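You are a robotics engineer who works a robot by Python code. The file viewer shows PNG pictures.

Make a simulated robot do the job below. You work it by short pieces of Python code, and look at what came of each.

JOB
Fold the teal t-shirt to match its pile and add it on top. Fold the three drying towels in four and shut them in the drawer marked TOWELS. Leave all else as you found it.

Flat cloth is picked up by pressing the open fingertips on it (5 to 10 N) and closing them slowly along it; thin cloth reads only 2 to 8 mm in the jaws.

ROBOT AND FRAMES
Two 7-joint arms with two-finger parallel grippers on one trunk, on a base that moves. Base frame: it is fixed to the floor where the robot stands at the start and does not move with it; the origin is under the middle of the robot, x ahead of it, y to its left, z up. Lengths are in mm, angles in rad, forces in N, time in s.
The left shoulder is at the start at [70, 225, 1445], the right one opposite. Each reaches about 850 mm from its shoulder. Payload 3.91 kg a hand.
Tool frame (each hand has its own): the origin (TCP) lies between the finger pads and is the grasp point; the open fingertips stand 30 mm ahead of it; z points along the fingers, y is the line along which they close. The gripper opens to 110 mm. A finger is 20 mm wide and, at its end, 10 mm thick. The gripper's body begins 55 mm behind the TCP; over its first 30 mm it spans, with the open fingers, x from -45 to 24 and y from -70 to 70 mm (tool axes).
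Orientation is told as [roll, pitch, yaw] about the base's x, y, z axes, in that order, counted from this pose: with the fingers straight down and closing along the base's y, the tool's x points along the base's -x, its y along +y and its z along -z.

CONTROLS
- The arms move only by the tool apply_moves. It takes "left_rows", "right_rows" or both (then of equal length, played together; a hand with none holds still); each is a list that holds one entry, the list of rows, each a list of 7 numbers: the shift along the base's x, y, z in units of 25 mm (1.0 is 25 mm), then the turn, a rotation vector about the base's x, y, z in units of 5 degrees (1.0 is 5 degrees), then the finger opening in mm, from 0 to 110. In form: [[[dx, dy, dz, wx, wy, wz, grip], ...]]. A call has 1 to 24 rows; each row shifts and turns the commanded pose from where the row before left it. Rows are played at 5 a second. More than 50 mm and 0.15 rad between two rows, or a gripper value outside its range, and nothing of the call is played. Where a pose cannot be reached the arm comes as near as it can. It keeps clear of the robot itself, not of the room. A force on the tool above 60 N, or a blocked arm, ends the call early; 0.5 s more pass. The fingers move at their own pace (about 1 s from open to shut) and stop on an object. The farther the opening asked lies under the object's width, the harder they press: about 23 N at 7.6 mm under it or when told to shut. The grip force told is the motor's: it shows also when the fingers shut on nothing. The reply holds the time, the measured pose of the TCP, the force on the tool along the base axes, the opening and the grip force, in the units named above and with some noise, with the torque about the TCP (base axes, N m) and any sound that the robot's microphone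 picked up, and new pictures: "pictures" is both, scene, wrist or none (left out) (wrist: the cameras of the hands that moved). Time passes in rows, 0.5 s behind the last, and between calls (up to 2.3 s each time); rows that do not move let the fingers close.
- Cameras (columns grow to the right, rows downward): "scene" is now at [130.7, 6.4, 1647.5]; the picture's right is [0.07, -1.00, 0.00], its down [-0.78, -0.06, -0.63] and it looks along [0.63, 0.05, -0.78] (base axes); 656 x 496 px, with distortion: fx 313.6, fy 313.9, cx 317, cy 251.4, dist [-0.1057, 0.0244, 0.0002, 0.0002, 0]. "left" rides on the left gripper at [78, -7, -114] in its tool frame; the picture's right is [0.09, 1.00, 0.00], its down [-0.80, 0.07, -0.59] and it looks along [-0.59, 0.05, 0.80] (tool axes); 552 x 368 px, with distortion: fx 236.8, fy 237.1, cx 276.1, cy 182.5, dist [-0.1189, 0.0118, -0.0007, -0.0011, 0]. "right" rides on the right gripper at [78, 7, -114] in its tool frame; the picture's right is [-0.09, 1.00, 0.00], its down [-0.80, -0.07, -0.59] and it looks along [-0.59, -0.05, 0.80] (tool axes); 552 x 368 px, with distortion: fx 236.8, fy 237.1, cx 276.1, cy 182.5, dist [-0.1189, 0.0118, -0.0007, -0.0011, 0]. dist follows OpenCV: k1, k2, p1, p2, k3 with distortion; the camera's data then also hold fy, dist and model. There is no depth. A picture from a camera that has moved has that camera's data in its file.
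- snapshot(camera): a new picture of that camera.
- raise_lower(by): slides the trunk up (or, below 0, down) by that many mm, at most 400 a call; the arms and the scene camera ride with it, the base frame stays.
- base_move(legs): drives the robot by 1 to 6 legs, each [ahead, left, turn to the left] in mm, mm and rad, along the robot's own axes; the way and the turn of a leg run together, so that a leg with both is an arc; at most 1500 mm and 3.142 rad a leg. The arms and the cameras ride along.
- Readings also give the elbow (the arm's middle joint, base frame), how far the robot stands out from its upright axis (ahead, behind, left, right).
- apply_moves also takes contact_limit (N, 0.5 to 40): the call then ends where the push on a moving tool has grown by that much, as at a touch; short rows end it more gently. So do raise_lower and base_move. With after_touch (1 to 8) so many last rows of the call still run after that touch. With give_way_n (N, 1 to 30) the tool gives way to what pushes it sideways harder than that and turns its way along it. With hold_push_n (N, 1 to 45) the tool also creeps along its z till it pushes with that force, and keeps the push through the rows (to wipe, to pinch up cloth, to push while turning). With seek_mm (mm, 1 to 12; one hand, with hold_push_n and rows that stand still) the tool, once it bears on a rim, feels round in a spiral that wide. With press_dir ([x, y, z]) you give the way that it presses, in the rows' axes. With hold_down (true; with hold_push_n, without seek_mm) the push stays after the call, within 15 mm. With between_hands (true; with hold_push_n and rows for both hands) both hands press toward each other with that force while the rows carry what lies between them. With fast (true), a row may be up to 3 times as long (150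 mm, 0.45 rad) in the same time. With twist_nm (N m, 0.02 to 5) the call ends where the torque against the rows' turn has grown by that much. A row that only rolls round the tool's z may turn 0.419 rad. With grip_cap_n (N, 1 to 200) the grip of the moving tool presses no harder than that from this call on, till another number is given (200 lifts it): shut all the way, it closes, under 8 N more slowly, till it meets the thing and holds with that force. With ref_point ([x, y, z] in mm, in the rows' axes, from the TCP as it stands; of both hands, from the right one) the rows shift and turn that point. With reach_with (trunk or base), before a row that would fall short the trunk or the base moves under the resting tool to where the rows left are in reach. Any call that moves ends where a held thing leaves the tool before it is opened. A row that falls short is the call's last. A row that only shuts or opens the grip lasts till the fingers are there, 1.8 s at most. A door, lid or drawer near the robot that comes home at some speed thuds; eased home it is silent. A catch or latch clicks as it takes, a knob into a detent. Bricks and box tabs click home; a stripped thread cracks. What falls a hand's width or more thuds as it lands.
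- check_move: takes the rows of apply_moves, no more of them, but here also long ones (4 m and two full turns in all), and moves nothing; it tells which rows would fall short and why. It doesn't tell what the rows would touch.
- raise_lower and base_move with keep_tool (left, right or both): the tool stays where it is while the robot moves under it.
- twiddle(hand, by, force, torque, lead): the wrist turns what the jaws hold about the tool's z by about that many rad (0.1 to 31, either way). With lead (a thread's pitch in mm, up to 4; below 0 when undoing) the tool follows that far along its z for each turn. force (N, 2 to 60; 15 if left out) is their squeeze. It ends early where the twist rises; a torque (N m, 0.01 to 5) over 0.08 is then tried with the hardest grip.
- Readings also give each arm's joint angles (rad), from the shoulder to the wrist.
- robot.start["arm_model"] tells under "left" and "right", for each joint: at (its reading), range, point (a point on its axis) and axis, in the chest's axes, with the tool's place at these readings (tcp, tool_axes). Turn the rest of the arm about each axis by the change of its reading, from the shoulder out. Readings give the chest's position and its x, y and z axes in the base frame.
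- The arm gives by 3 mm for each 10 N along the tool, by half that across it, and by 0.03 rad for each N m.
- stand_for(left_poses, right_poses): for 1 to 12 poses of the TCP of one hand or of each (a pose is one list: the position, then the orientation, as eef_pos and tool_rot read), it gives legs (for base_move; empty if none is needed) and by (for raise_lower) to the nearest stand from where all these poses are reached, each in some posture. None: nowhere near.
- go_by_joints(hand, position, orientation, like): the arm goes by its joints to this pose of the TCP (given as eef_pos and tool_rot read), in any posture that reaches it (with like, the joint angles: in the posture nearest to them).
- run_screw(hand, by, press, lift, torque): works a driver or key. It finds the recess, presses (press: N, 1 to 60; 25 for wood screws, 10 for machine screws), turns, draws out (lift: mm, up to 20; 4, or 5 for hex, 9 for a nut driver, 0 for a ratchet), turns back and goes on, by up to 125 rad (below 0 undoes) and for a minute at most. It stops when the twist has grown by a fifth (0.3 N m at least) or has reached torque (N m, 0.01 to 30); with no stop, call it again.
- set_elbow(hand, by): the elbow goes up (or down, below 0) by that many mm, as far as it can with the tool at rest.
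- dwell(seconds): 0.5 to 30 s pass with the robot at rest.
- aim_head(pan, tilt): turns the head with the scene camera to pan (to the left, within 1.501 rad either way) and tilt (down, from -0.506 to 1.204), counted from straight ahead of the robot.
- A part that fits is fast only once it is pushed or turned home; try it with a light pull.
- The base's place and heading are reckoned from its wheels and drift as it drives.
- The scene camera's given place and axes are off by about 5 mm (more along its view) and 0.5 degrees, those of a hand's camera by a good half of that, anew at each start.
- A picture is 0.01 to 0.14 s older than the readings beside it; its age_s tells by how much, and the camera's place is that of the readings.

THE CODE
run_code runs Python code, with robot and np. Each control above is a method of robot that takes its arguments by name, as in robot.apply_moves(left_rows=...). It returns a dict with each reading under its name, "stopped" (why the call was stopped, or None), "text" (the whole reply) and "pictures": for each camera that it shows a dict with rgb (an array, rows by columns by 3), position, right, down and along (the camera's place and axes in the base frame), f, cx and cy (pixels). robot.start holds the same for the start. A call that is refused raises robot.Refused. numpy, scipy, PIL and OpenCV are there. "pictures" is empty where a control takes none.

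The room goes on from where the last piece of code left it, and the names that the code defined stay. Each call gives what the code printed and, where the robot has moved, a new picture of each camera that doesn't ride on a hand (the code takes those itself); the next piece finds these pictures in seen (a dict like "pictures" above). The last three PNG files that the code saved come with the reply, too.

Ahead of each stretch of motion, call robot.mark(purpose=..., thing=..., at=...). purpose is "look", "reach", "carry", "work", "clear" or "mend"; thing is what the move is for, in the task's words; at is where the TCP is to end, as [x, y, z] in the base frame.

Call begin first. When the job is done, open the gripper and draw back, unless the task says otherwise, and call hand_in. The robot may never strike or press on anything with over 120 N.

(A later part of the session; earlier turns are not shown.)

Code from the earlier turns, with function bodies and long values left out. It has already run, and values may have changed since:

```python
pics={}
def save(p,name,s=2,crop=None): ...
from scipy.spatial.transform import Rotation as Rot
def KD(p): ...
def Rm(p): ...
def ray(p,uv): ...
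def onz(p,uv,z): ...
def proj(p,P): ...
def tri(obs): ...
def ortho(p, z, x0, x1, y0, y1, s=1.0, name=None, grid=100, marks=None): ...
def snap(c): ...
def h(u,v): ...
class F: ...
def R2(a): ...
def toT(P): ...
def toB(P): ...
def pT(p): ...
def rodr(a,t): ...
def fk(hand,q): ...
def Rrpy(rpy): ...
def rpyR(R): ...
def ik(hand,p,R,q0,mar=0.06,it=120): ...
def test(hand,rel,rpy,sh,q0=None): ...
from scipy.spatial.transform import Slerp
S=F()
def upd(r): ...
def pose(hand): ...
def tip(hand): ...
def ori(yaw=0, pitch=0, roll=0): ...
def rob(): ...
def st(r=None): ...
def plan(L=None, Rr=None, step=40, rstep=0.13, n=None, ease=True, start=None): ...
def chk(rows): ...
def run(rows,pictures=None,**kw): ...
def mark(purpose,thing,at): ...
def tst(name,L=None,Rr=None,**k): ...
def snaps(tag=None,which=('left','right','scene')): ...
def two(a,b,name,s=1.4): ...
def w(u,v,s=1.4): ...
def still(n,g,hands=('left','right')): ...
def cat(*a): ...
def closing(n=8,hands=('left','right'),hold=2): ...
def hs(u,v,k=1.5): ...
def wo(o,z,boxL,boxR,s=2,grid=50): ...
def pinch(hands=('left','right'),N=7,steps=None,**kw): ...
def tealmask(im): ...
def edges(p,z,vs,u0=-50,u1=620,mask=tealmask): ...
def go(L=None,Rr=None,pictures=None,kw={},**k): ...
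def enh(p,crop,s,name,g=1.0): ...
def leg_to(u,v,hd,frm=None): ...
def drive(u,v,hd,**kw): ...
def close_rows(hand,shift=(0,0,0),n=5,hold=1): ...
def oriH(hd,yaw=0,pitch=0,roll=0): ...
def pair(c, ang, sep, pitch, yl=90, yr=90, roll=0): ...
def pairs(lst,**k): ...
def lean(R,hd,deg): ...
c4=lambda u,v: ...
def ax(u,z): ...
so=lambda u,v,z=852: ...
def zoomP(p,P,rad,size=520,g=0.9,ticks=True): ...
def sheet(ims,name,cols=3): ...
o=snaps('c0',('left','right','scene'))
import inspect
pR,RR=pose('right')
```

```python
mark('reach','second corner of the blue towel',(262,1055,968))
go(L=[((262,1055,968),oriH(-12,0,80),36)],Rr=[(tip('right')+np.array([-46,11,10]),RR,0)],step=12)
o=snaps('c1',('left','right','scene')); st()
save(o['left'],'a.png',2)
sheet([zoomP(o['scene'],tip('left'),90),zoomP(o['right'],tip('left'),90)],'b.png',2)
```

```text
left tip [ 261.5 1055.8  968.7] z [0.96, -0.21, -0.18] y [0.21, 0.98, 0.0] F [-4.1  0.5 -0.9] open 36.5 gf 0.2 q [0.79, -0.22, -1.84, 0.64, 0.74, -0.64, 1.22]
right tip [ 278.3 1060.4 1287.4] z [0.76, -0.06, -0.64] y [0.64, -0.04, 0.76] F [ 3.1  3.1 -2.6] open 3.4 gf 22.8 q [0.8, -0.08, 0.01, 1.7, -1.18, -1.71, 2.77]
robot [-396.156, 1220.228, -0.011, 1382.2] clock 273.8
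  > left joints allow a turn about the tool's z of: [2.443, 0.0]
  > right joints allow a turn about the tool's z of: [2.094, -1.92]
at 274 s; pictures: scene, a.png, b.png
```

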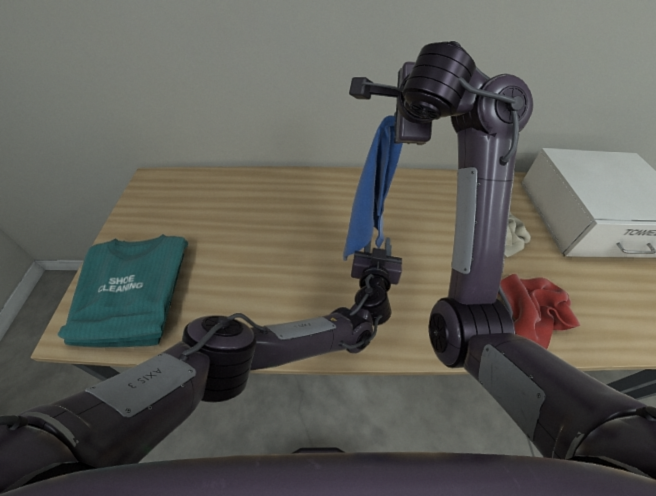

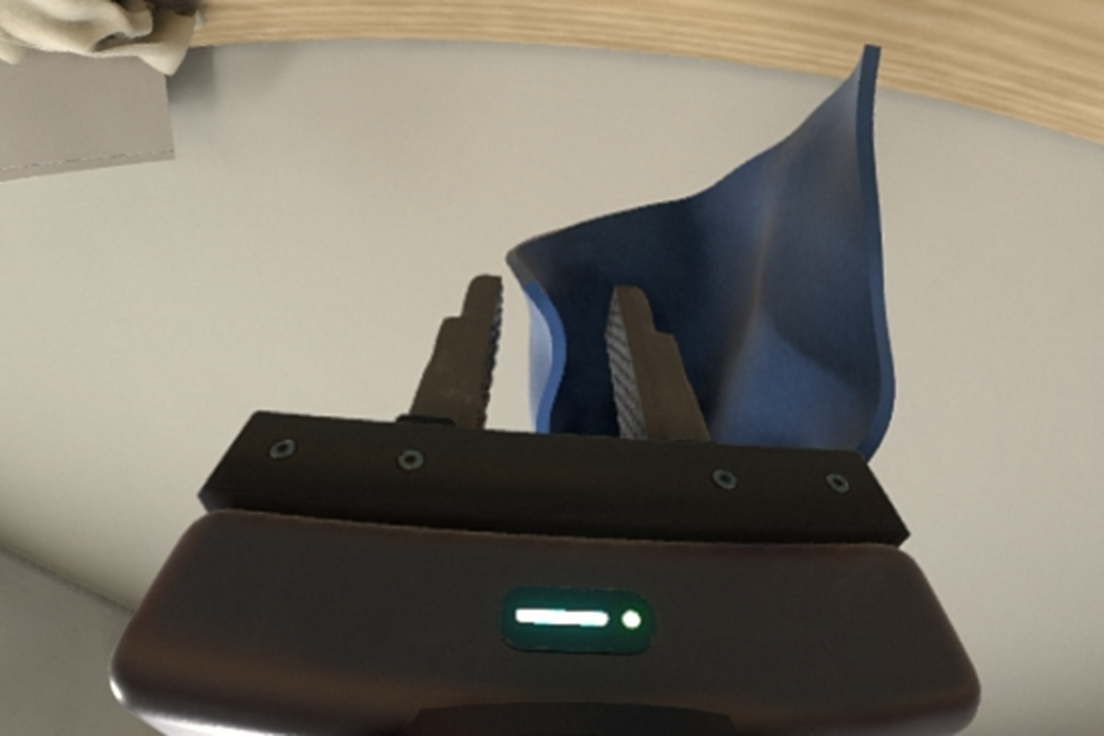

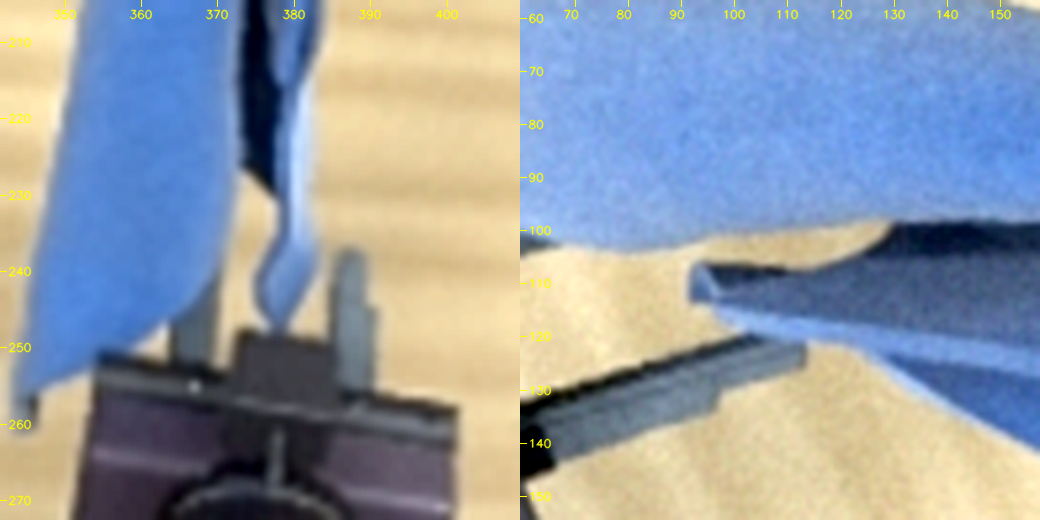

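```python
X,e=tri([(o['left'],(254,129)),(o['scene'],(378,248))]); print(X,e)
p,R=pose('left'); print('tool',R.T@(X-p))
X,e=tri([(o['left'],(254,129)),(o['right'],(96,113))]); print(X,e,R.T@(X-p))
X,e=tri([(o['left'],(280,170)),(o['scene'],(375.5,243))]); print(X,e,R.T@(X-p))
X,e=tri([(o['left'],(280,170)),(o['right'],(93,108))]); print(X,e,R.T@(X-p))
```

```text
[ 245.8 1048.2  952.7] [array([6.6, 0.2]), array([1.5, 0.3])]
tool [ 18.2 -10.8  19.3]
[ 240.9 1048.9  951. ] [array([ 5.8, -0.6]), array([0.5, 2.2])] [ 20.7 -11.2  14.7]
[ 244.  1062.5  976.4] [array([-0.3, -0. ]), array([-0.1, -0. ])] [-4.3  2.8 10.5]
[ 238.1 1064.4  973.6] [array([ 1.4, -0.1]), array([0.2, 0.5])] [-0.5  3.4  4.9]
at 274 s; pictures: none, as the robot has not moved
```

```python
r=run({'left_rows':[[0,0,0,0,0,0,0.]]})
o=snaps('c2',('left','right','scene')); st()
save(o['left'],'a.png',2)
```

```text
left tip [ 261.7 1055.2  969.1] z [0.96, -0.2, -0.17] y [0.21, 0.98, 0.0] F [-2.5  0.9 -0.5] open 3.0 gf 22.7 q [0.79, -0.23, -1.84, 0.62, 0.74, -0.64, 1.22]
right tip [ 278.3 1060.  1287.4] z [0.76, -0.06, -0.64] y [0.64, -0.04, 0.76] F [ 3.1  4.  -1.7] open 3.4 gf 23.0 q [0.8, -0.08, 0.01, 1.7, -1.18, -1.71, 2.77]
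robot [-396.156, 1220.228, -0.011, 1382.2] clock 277.5
  > left joints allow a turn about the tool's z of: [2.443, 0.0]
at 278 s; pictures: scene, a.png
```

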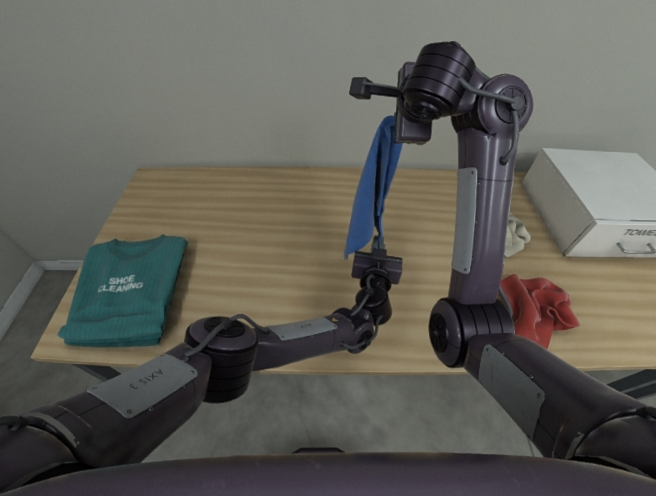

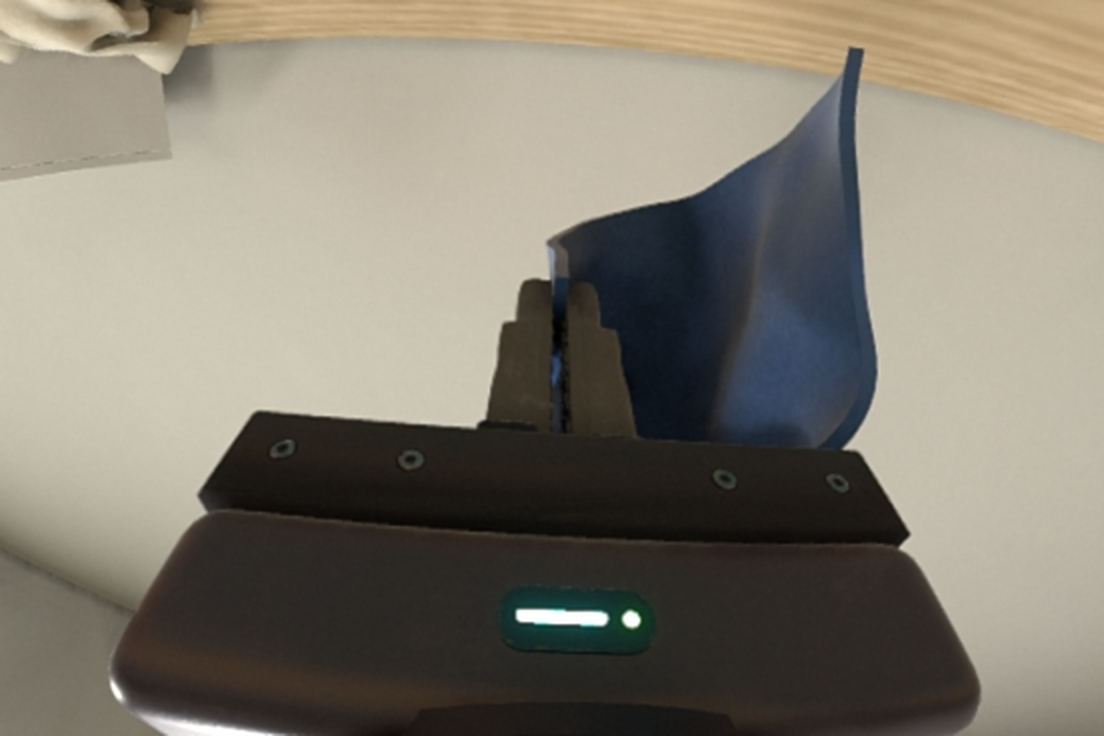

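```python
RL0=pose('left')[1]; RR0=pose('right')[1]
def sl(Ra,Rb,t): return Slerp([0,1],Rot.from_matrix([Ra,Rb]))([t]).as_matrix()[0]
for pl,hr,pr in [(25,65,42),(20,70,40),(30,60,45)]:
    RL1=ori(-90,pl,-10); RR1=oriH(hr,0,pr)
    print(np.degrees((Rot.from_matrix(RL1)*Rot.from_matrix(RL0).inv()).magnitude()),np.degrees((Rot.from_matrix(RR1)*Rot.from_matrix(RR0).inv()).magnitude()))
    Lw=[];Rw=[]
    for t,ang,c in [(0.33,30,(240,1140,1135)),(0.66,60,(205,1195,1110)),(1,90,(170,1220,1080))]:
        d=np.array([0,np.sin(np.radians(ang)),-np.cos(np.radians(ang))])*(308 if t<1 else 312)/2
        Lw.append((np.array(c)+d,sl(RL0,RL1,t),0)); Rw.append((np.array(c)-d,sl(RR0,RR1,t),0))
    rows=tst(f'{pl} {hr} {pr}',Lw,Rw,step=35)
```

```text
88.23841595646645 144.8441922559935
25 65 42 21 right hand would fall short: row 6, 7, 8, 9, 10, 11, 12, 13, 14, 15, 16, 17, 18, 19, 20 (row 6: the arm would meet the robot's body; short by 4.0 mm and 0.07 rad; another posture of the arm reaches the last pose; with reach_with the robot looks for a place from which the rows are in reach)
90.47223854220469 149.80156988093069
20 70 40 22 right hand would fall short: row 6, 7, 8, 9, 10, 11, 12, 13, 14, 15, 16, 17, 18, 19, 20, 21, 22 (row 6: the arm would meet the robot's body; short by 6.0 mm and 0.105 rad; another posture of the arm reaches the last pose; with reach_with the robot looks for a place from which the rows are in reach)
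86.18820388765745 139.64747922717862
30 60 45 20 right hand would fall short: row 6, 7, 8, 9, 10, 11, 12, 13, 14, 15, 16, 17 (row 6: the arm would meet the robot's body; short by 3.0 mm and 0.052 rad; another posture of the arm reaches the last pose; with reach_with the robot looks for a place from which the rows are in reach)
at 279 s; pictures: scene
```

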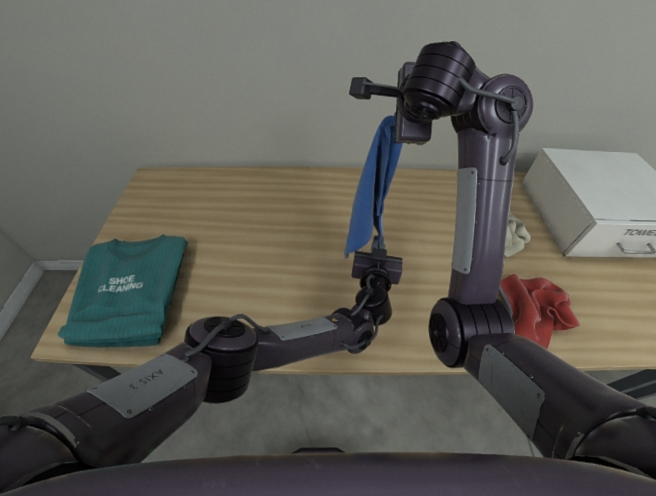

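```python
def mk(cs,RRs,RL1):
    Lw=[];Rw=[]
    for (t,ang,c),Rr in zip(cs,RRs):
        d=np.array([0,np.sin(np.radians(ang)),-np.cos(np.radians(ang))])*(308 if t<1 else 312)/2
        Lw.append((np.array(c)+d,sl(RL0,RL1,t),0)); Rw.append((np.array(c)-d,Rr,0))
    return Lw,Rw
cs=[(0.33,32,(255,1140,1120)),(0.66,64,(235,1195,1085)),(1,90,(200,1220,1070))]
for RRs in ([oriH(5,-55,62),oriH(28,-18,60),oriH(62,0,45)],[oriH(0,-50,65),oriH(15,-5,62),oriH(55,10,48)],[oriH(0,-50,65),oriH(10,5,60),oriH(40,35,42)]):
    Lw,Rw=mk(cs,RRs,ori(-90,28,-10)); rows=tst('',Lw,Rw,step=35); print(np.round(RRs[-1][:,1],2),np.round(RRs[-1][:,2],2))
```

```text
21 every row is in reach
[-0.9  0.5  0. ] [ 0.3  0.6 -0.7]
 22 every row is in reach
[-0.9  0.5 -0.1] [ 0.4  0.6 -0.7]
 23 every row is in reach
[-0.8  0.3 -0.4] [ 0.5  0.4 -0.7]
at 279 s; pictures: scene
```

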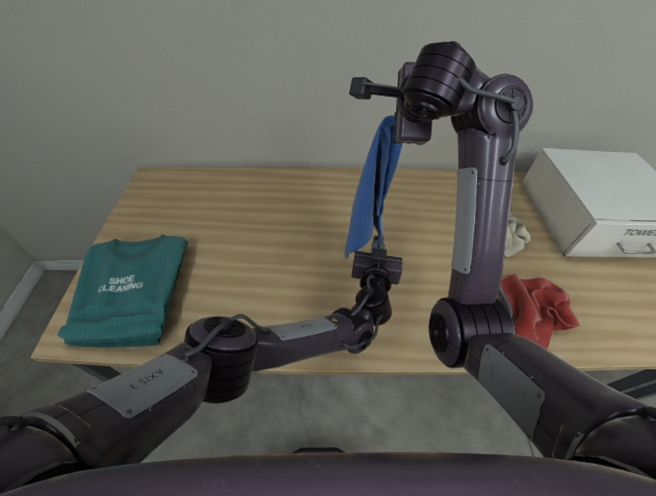

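```python
RL1=ori(-90,28,-10); RR1=ori(90,28,28)
Lw,Rw=mk(cs,[oriH(0,-50,65),oriH(10,5,60),RR1],RL1)
mark('work','spread the blue towel by two corners',(200,1220,1070))
go(Lw,Rw,step=35)
o=snaps('c3'); st()
two(o['left'],o['right'],'a.png'); save(o['scene'],'b.png',2)
```

```text
left tip [ 199.8 1375.4 1069.8] z [0.47, -0.16, -0.87] y [0.88, 0.08, 0.46] F [-1.4 -1.8 -1.1] open 3.0 gf 22.9 q [1.61, 0.85, -1.79, 1.78, -0.94, -0.31, 0.91]
right tip [ 200.1 1064.4 1069.1] z [0.47, 0.42, -0.78] y [-0.88, 0.22, -0.41] F [2.6 4.7 0.5] open 3.4 gf 22.3 q [1.13, 0.97, -1.26, 1.75, -0.86, -0.2, 0.69]
robot [-396.156, 1220.228, -0.011, 1382.1] clock 285.8
  > left joints allow a turn about the tool's z of: [4.189, -2.269]
  > right joints allow a turn about the tool's z of: [2.443, -4.189]
at 286 s; pictures: scene, a.png, b.png
```

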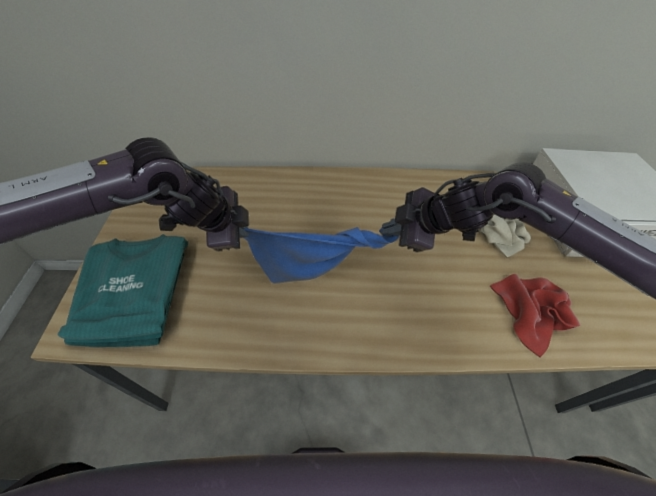

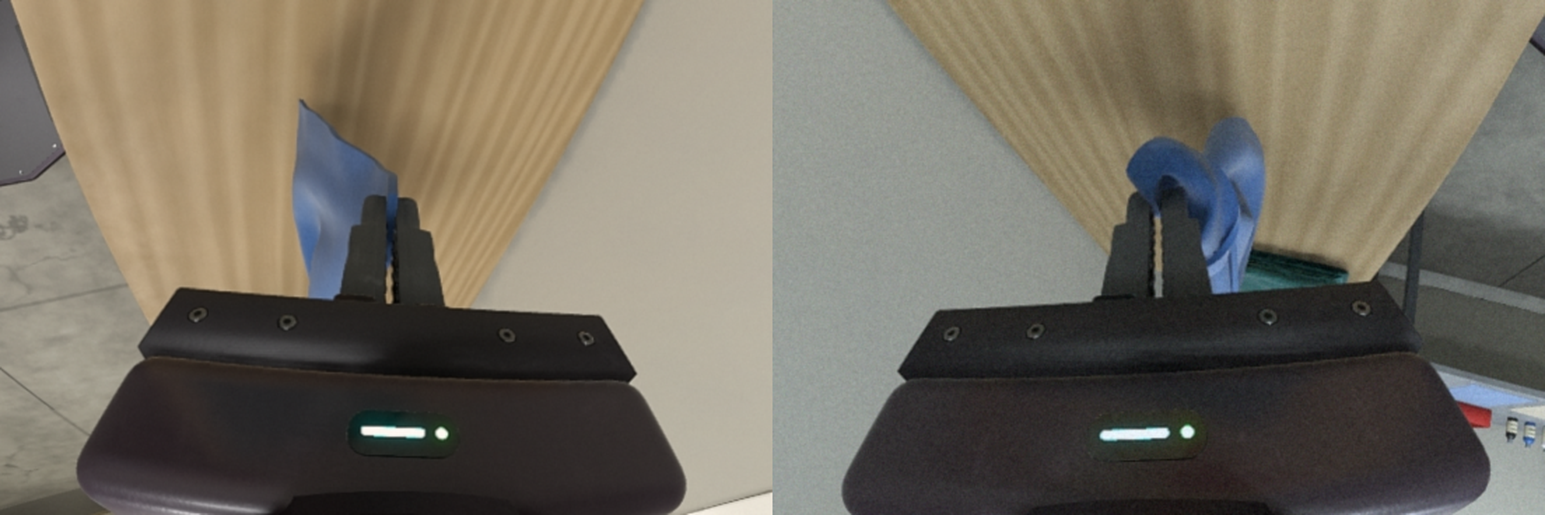

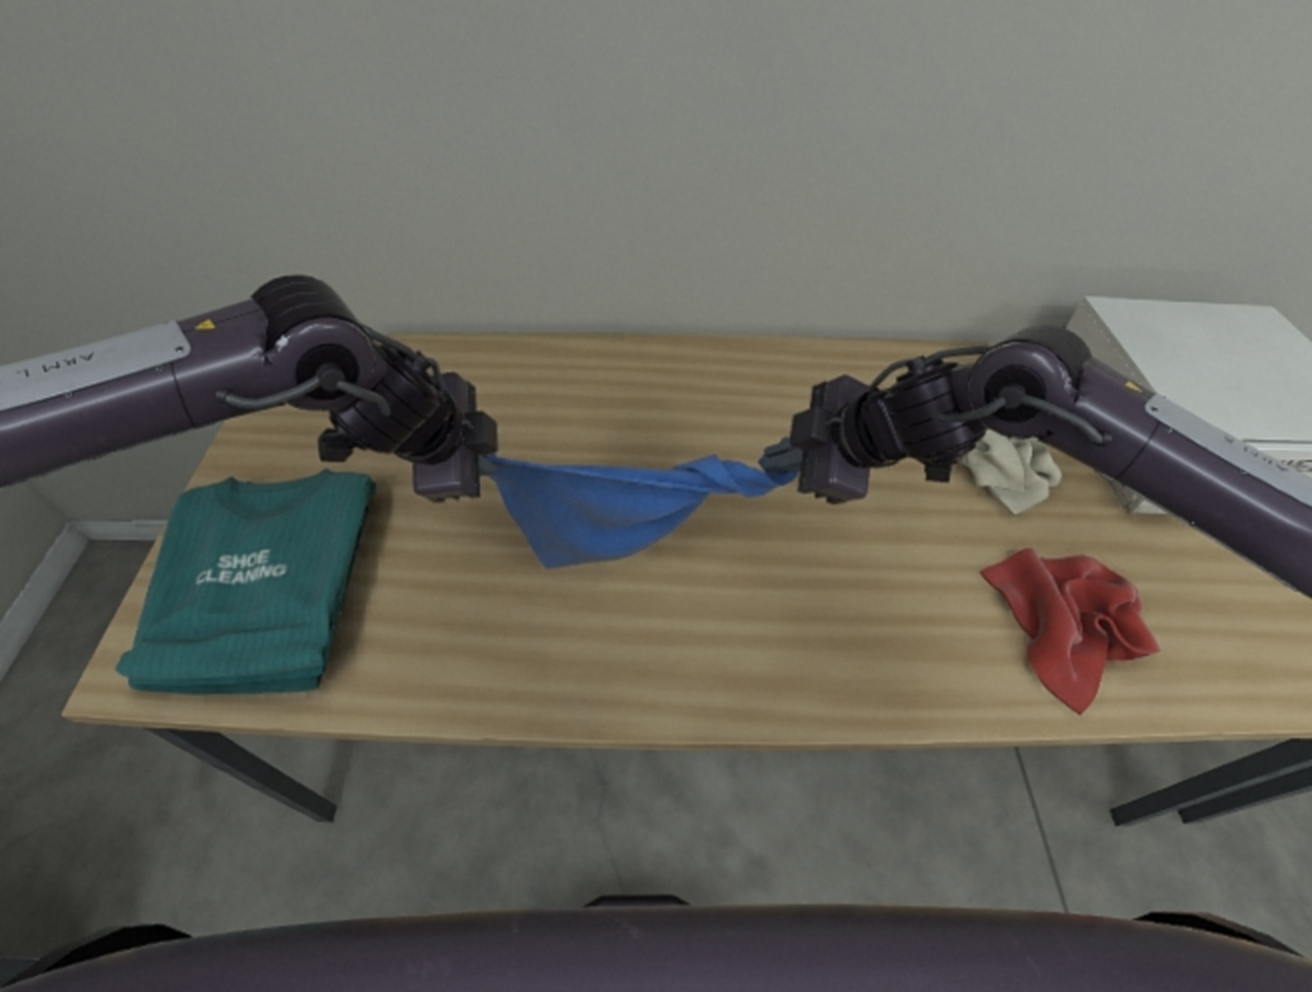

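```python
ims=[snaps(None,('scene',))['scene'] for _ in range(6)]
av=dict(ims[0]); av['rgb']=np.mean([p['rgb'] for p in ims],axis=0).astype(np.uint8)
enh(av,(235,205,415,300),8,'a.png',0.8)
def avg(c,n=6):
    ims=[snaps(None,(c,))[c] for _ in range(n)]
    av=dict(ims[0]); av['rgb']=np.mean([p['rgb'] for p in ims],axis=0).astype(np.uint8); return av
ar=avg('right'); enh(ar,(220,60,380,230),6,'b.png',0.7)
al=avg('left'); enh(al,(180,50,340,230),6,'c.png',0.7)
pics['c3a']=dict(left=al,right=ar,scene=av)
```

```text
at 287 s; pictures: a.png, b.png, c.png
```

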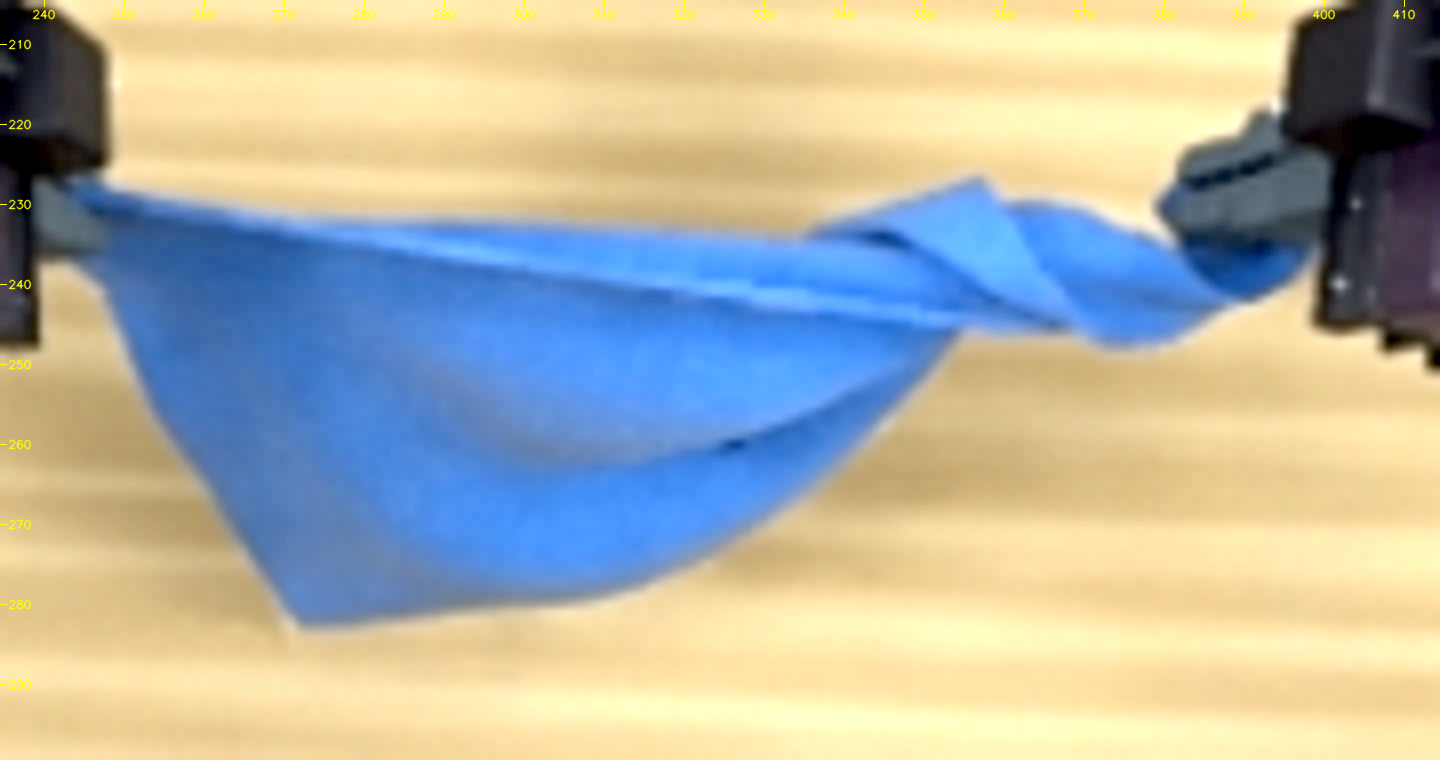

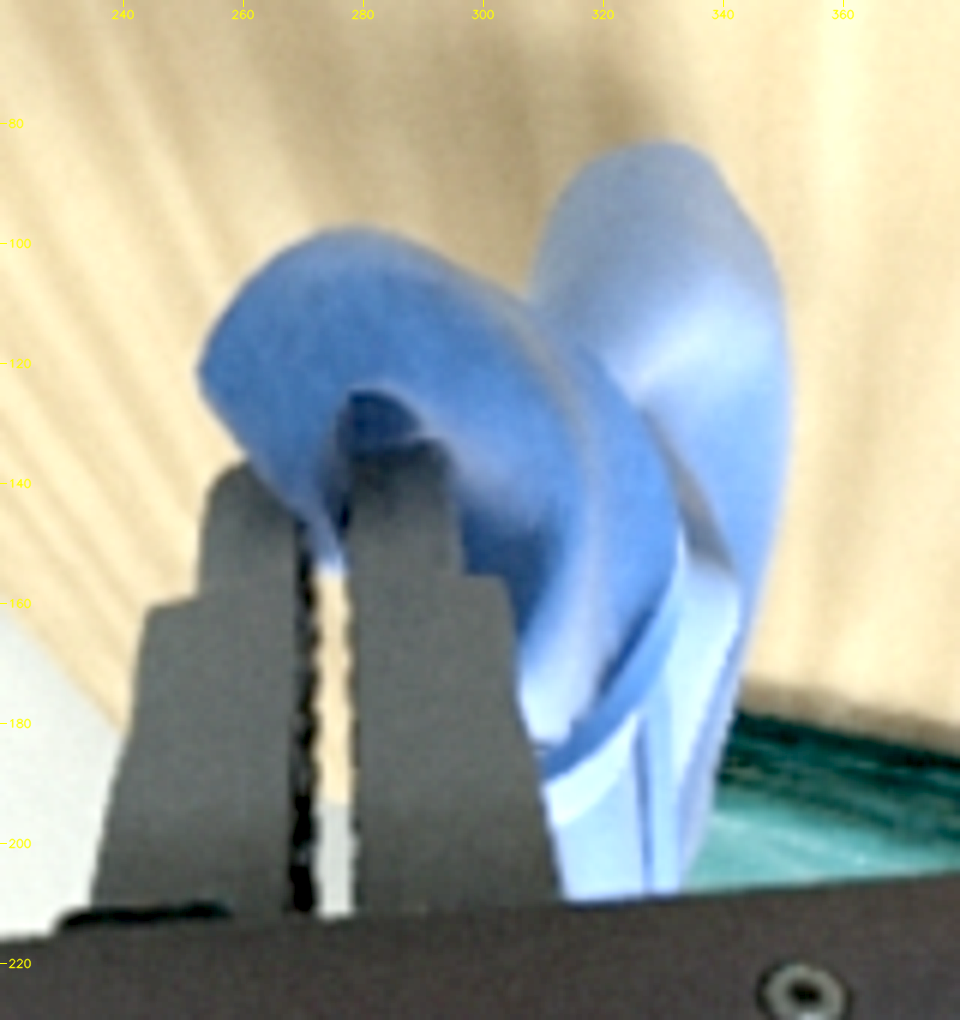

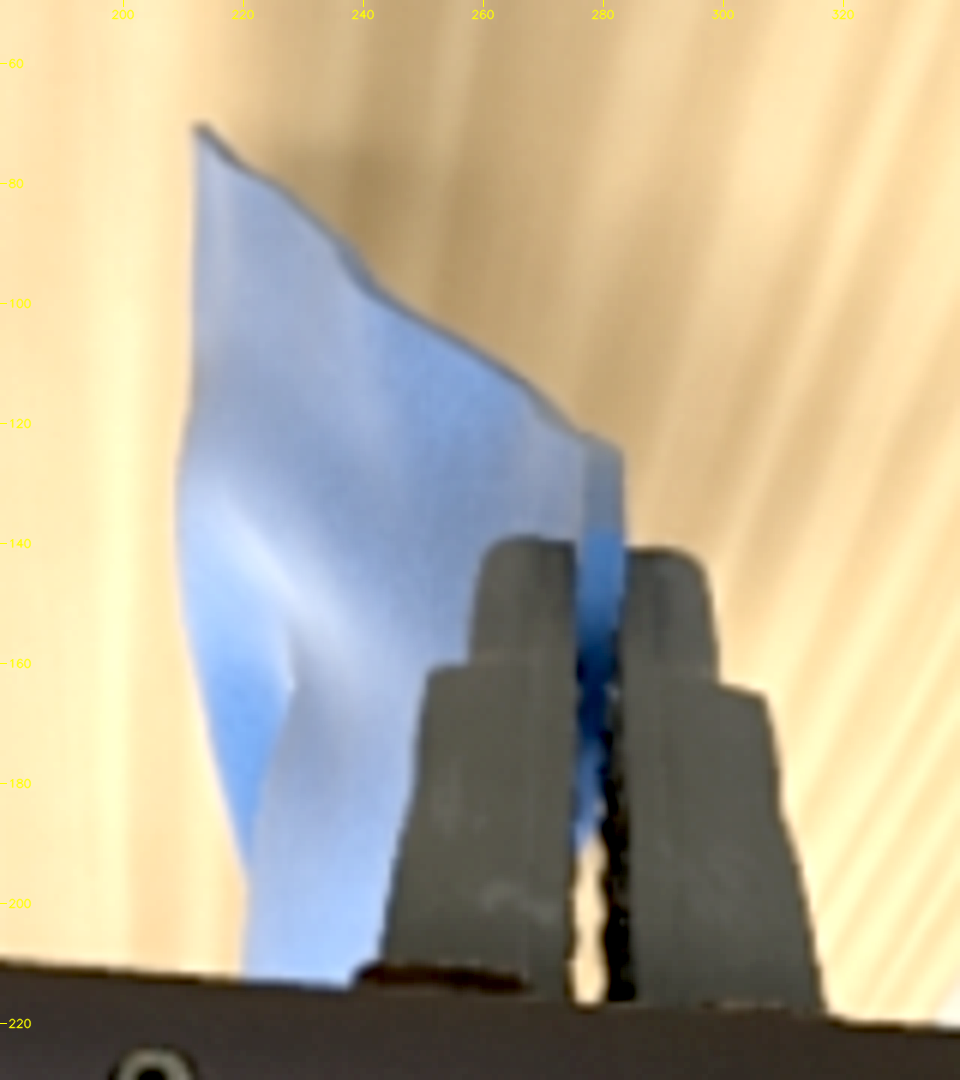

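```python
Lw=[((210,1345,1190),ori(-90,38,-5),0),((220,1275,1280),ori(-90,48,0),0)]
Rw=[((200,1075,1065),oriH(35,35,45),0),((195,1085,1050),oriH(35,0,55),0)]
rows=tst('',Lw,Rw,step=35)
d=[np.linalg.norm((S.path['left'][0][i]+30*S.path['left'][1][i][:,2])-(S.path['right'][0][i]+30*S.path['right'][1][i][:,2])) for i in range(len(S.path['left'][0]))]; print(np.round(d))
```

```text
10 every row is in reach
[311. 307. 302. 299. 298. 297. 298. 299. 300. 300. 299.]
at 287 s; pictures: scene
```

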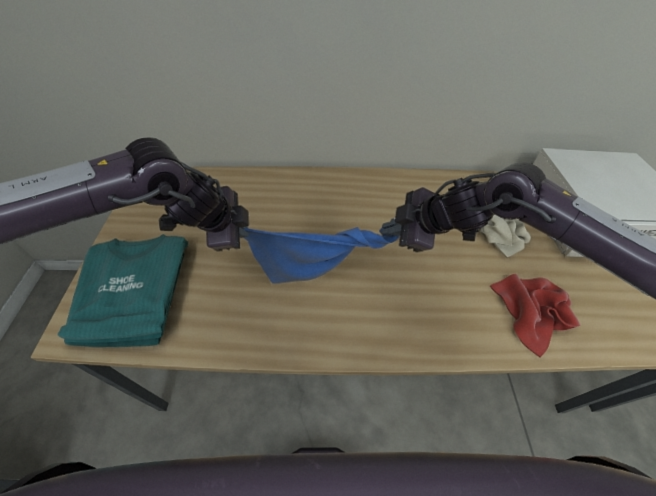

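```python
mark('mend','unwind the twisted blue towel',(220,1275,1280))
rows['left_rows'].append([0,0,0,0,0,0,0.]); rows['right_rows'].append([0,0,0,0,0,0,38.])
r=run(rows)
o=snaps('c4'); st()
two(o['left'],o['right'],'a.png'); save(o['scene'],'b.png',2)
```

```text
left tip [ 220.8 1275.6 1279.6] z [0.74, 0.0, -0.67] y [0.67, 0.0, 0.74] F [-3.8 -0.5 -1. ] open 3.0 gf 22.8 q [2.11, 0.44, -1.83, 1.82, -1.26, -0.36, 1.37]
right tip [ 195.4 1084.6 1050.3] z [0.67, 0.47, -0.57] y [-0.57, 0.82, 0.0] F [3.2 1.7 0.7] open 37.6 gf 0.0 q [0.78, 1.04, -1.16, 1.88, -0.35, -0.34, 1.24]
robot [-396.156, 1220.228, -0.011, 1381.5] clock 290.3
  > left joints allow a turn about the tool's z of: [4.712, -1.745]
  > right joints allow a turn about the tool's z of: [2.793, -4.538]
at 291 s; pictures: scene, a.png, b.png
```

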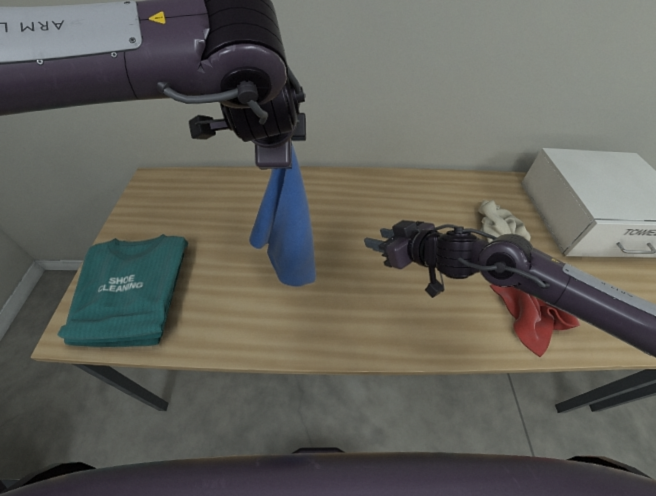

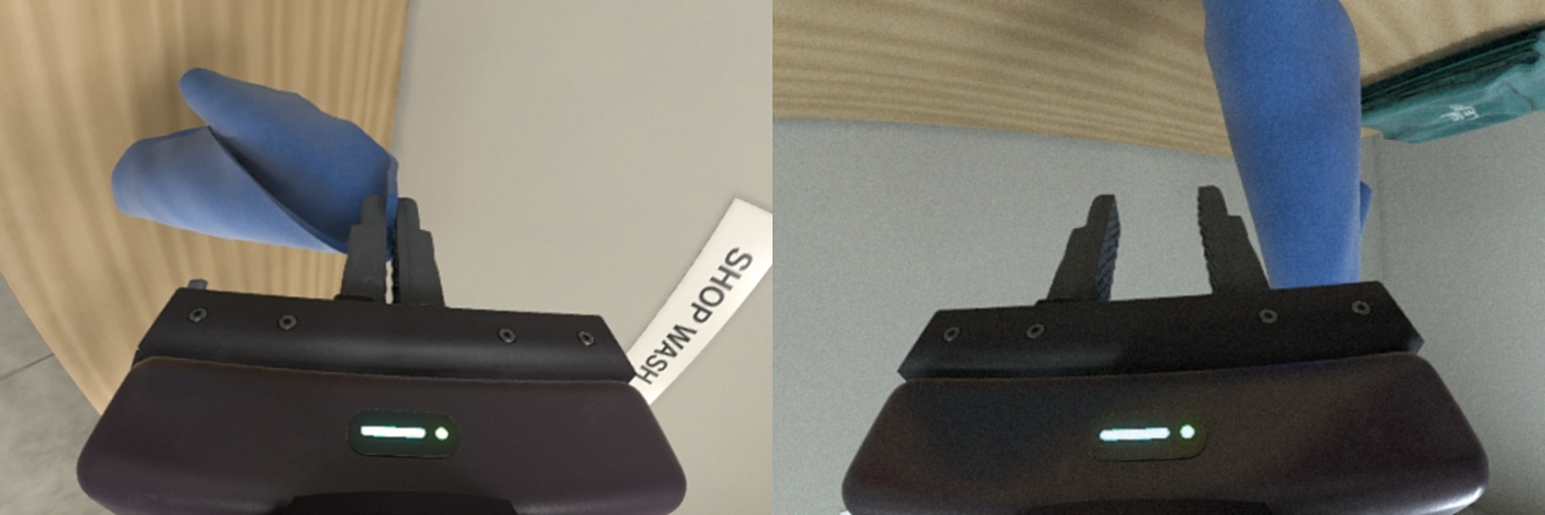

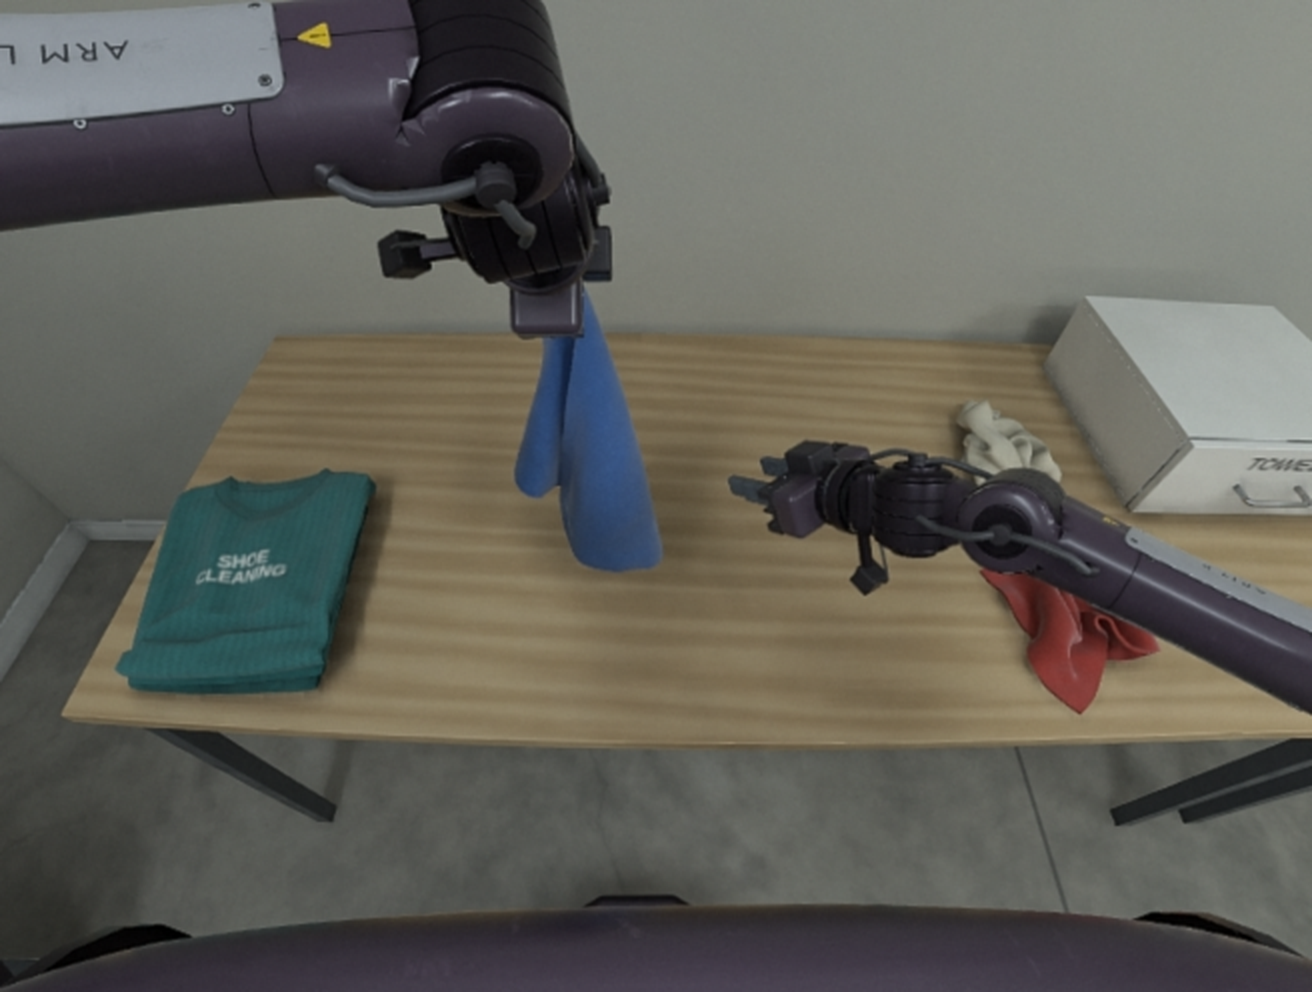

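```python
o={c:avg(c,5) for c in ('left','right','scene')}; pics['c4']=o
enh(o['scene'],(235,140,355,300),6,'a.png',0.8)
enh(o['left'],(60,30,310,220),5,'b.png',0.7)
enh(o['right'],(260,0,460,220),4,'c.png',0.7)
```

```text
at 295 s; pictures: a.png, b.png, c.png
```

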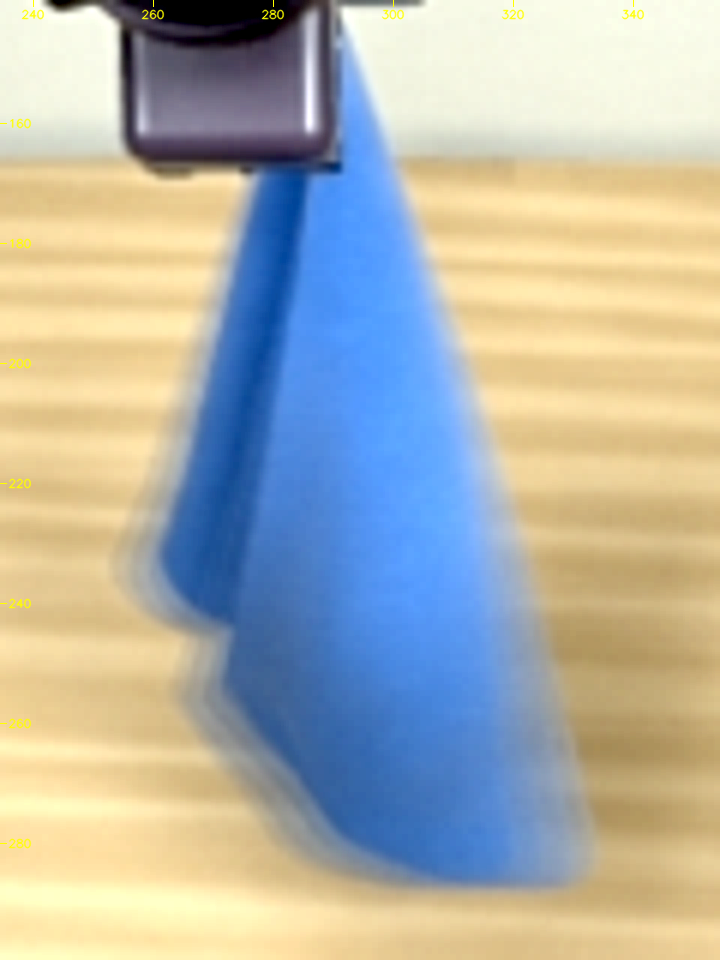

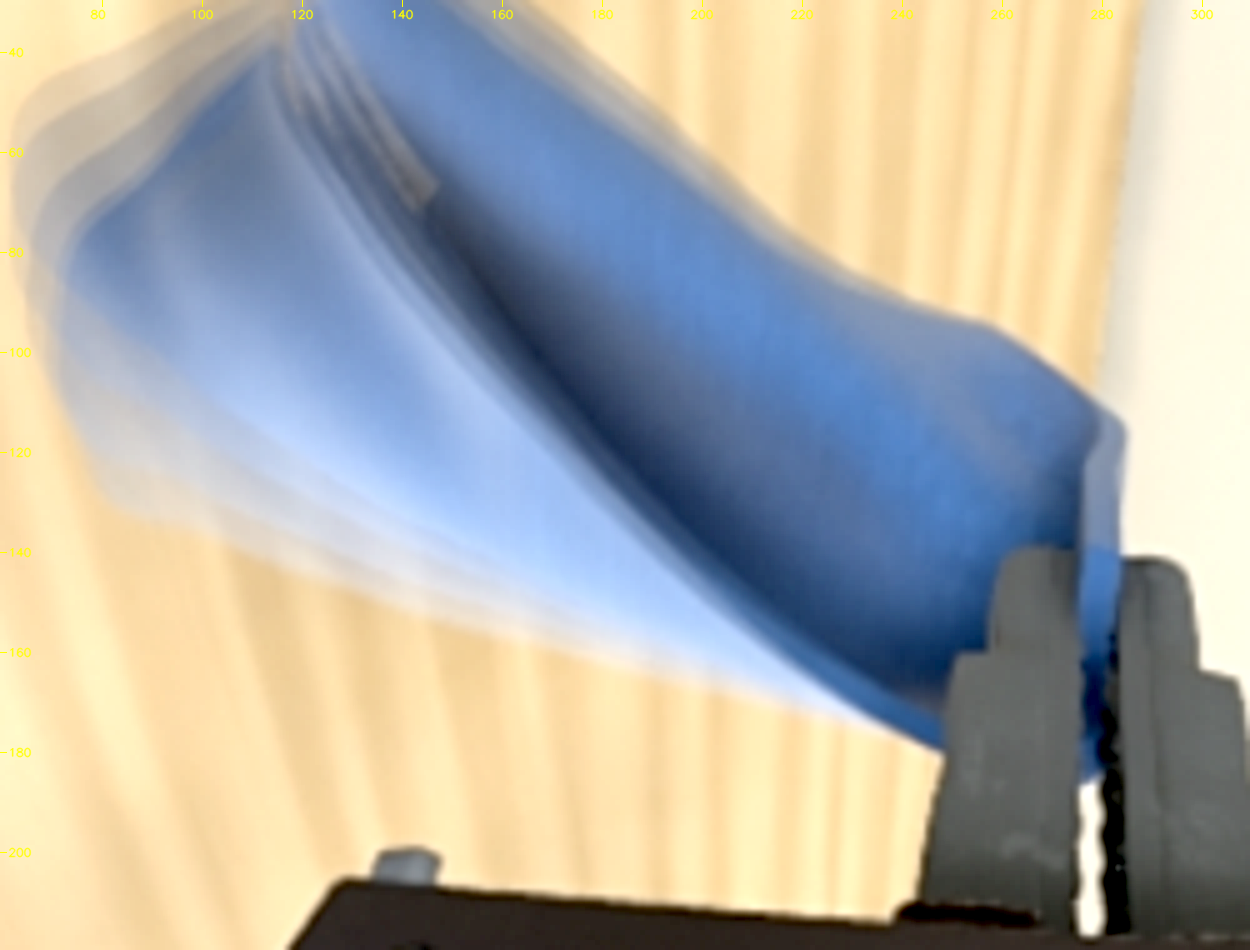

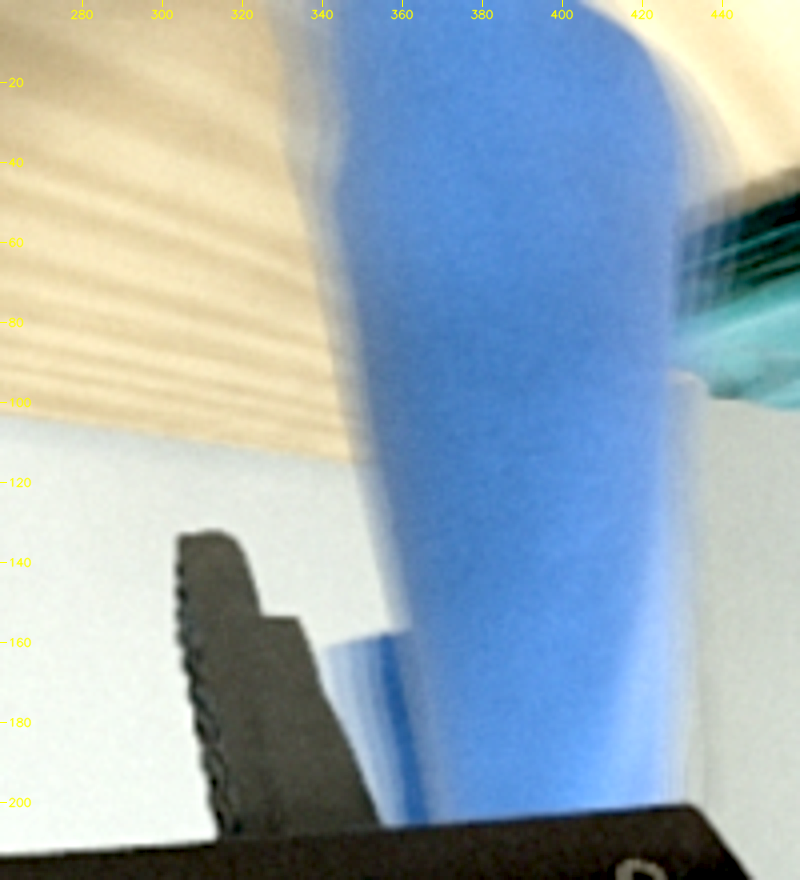

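```python
o=snaps('c4')
save(o['left'],'a.png',2); save(o['right'],'b.png',2); enh(o['scene'],(235,140,355,300),6,'c.png',0.8)
```

```text
at 297 s; pictures: a.png, b.png, c.png
```

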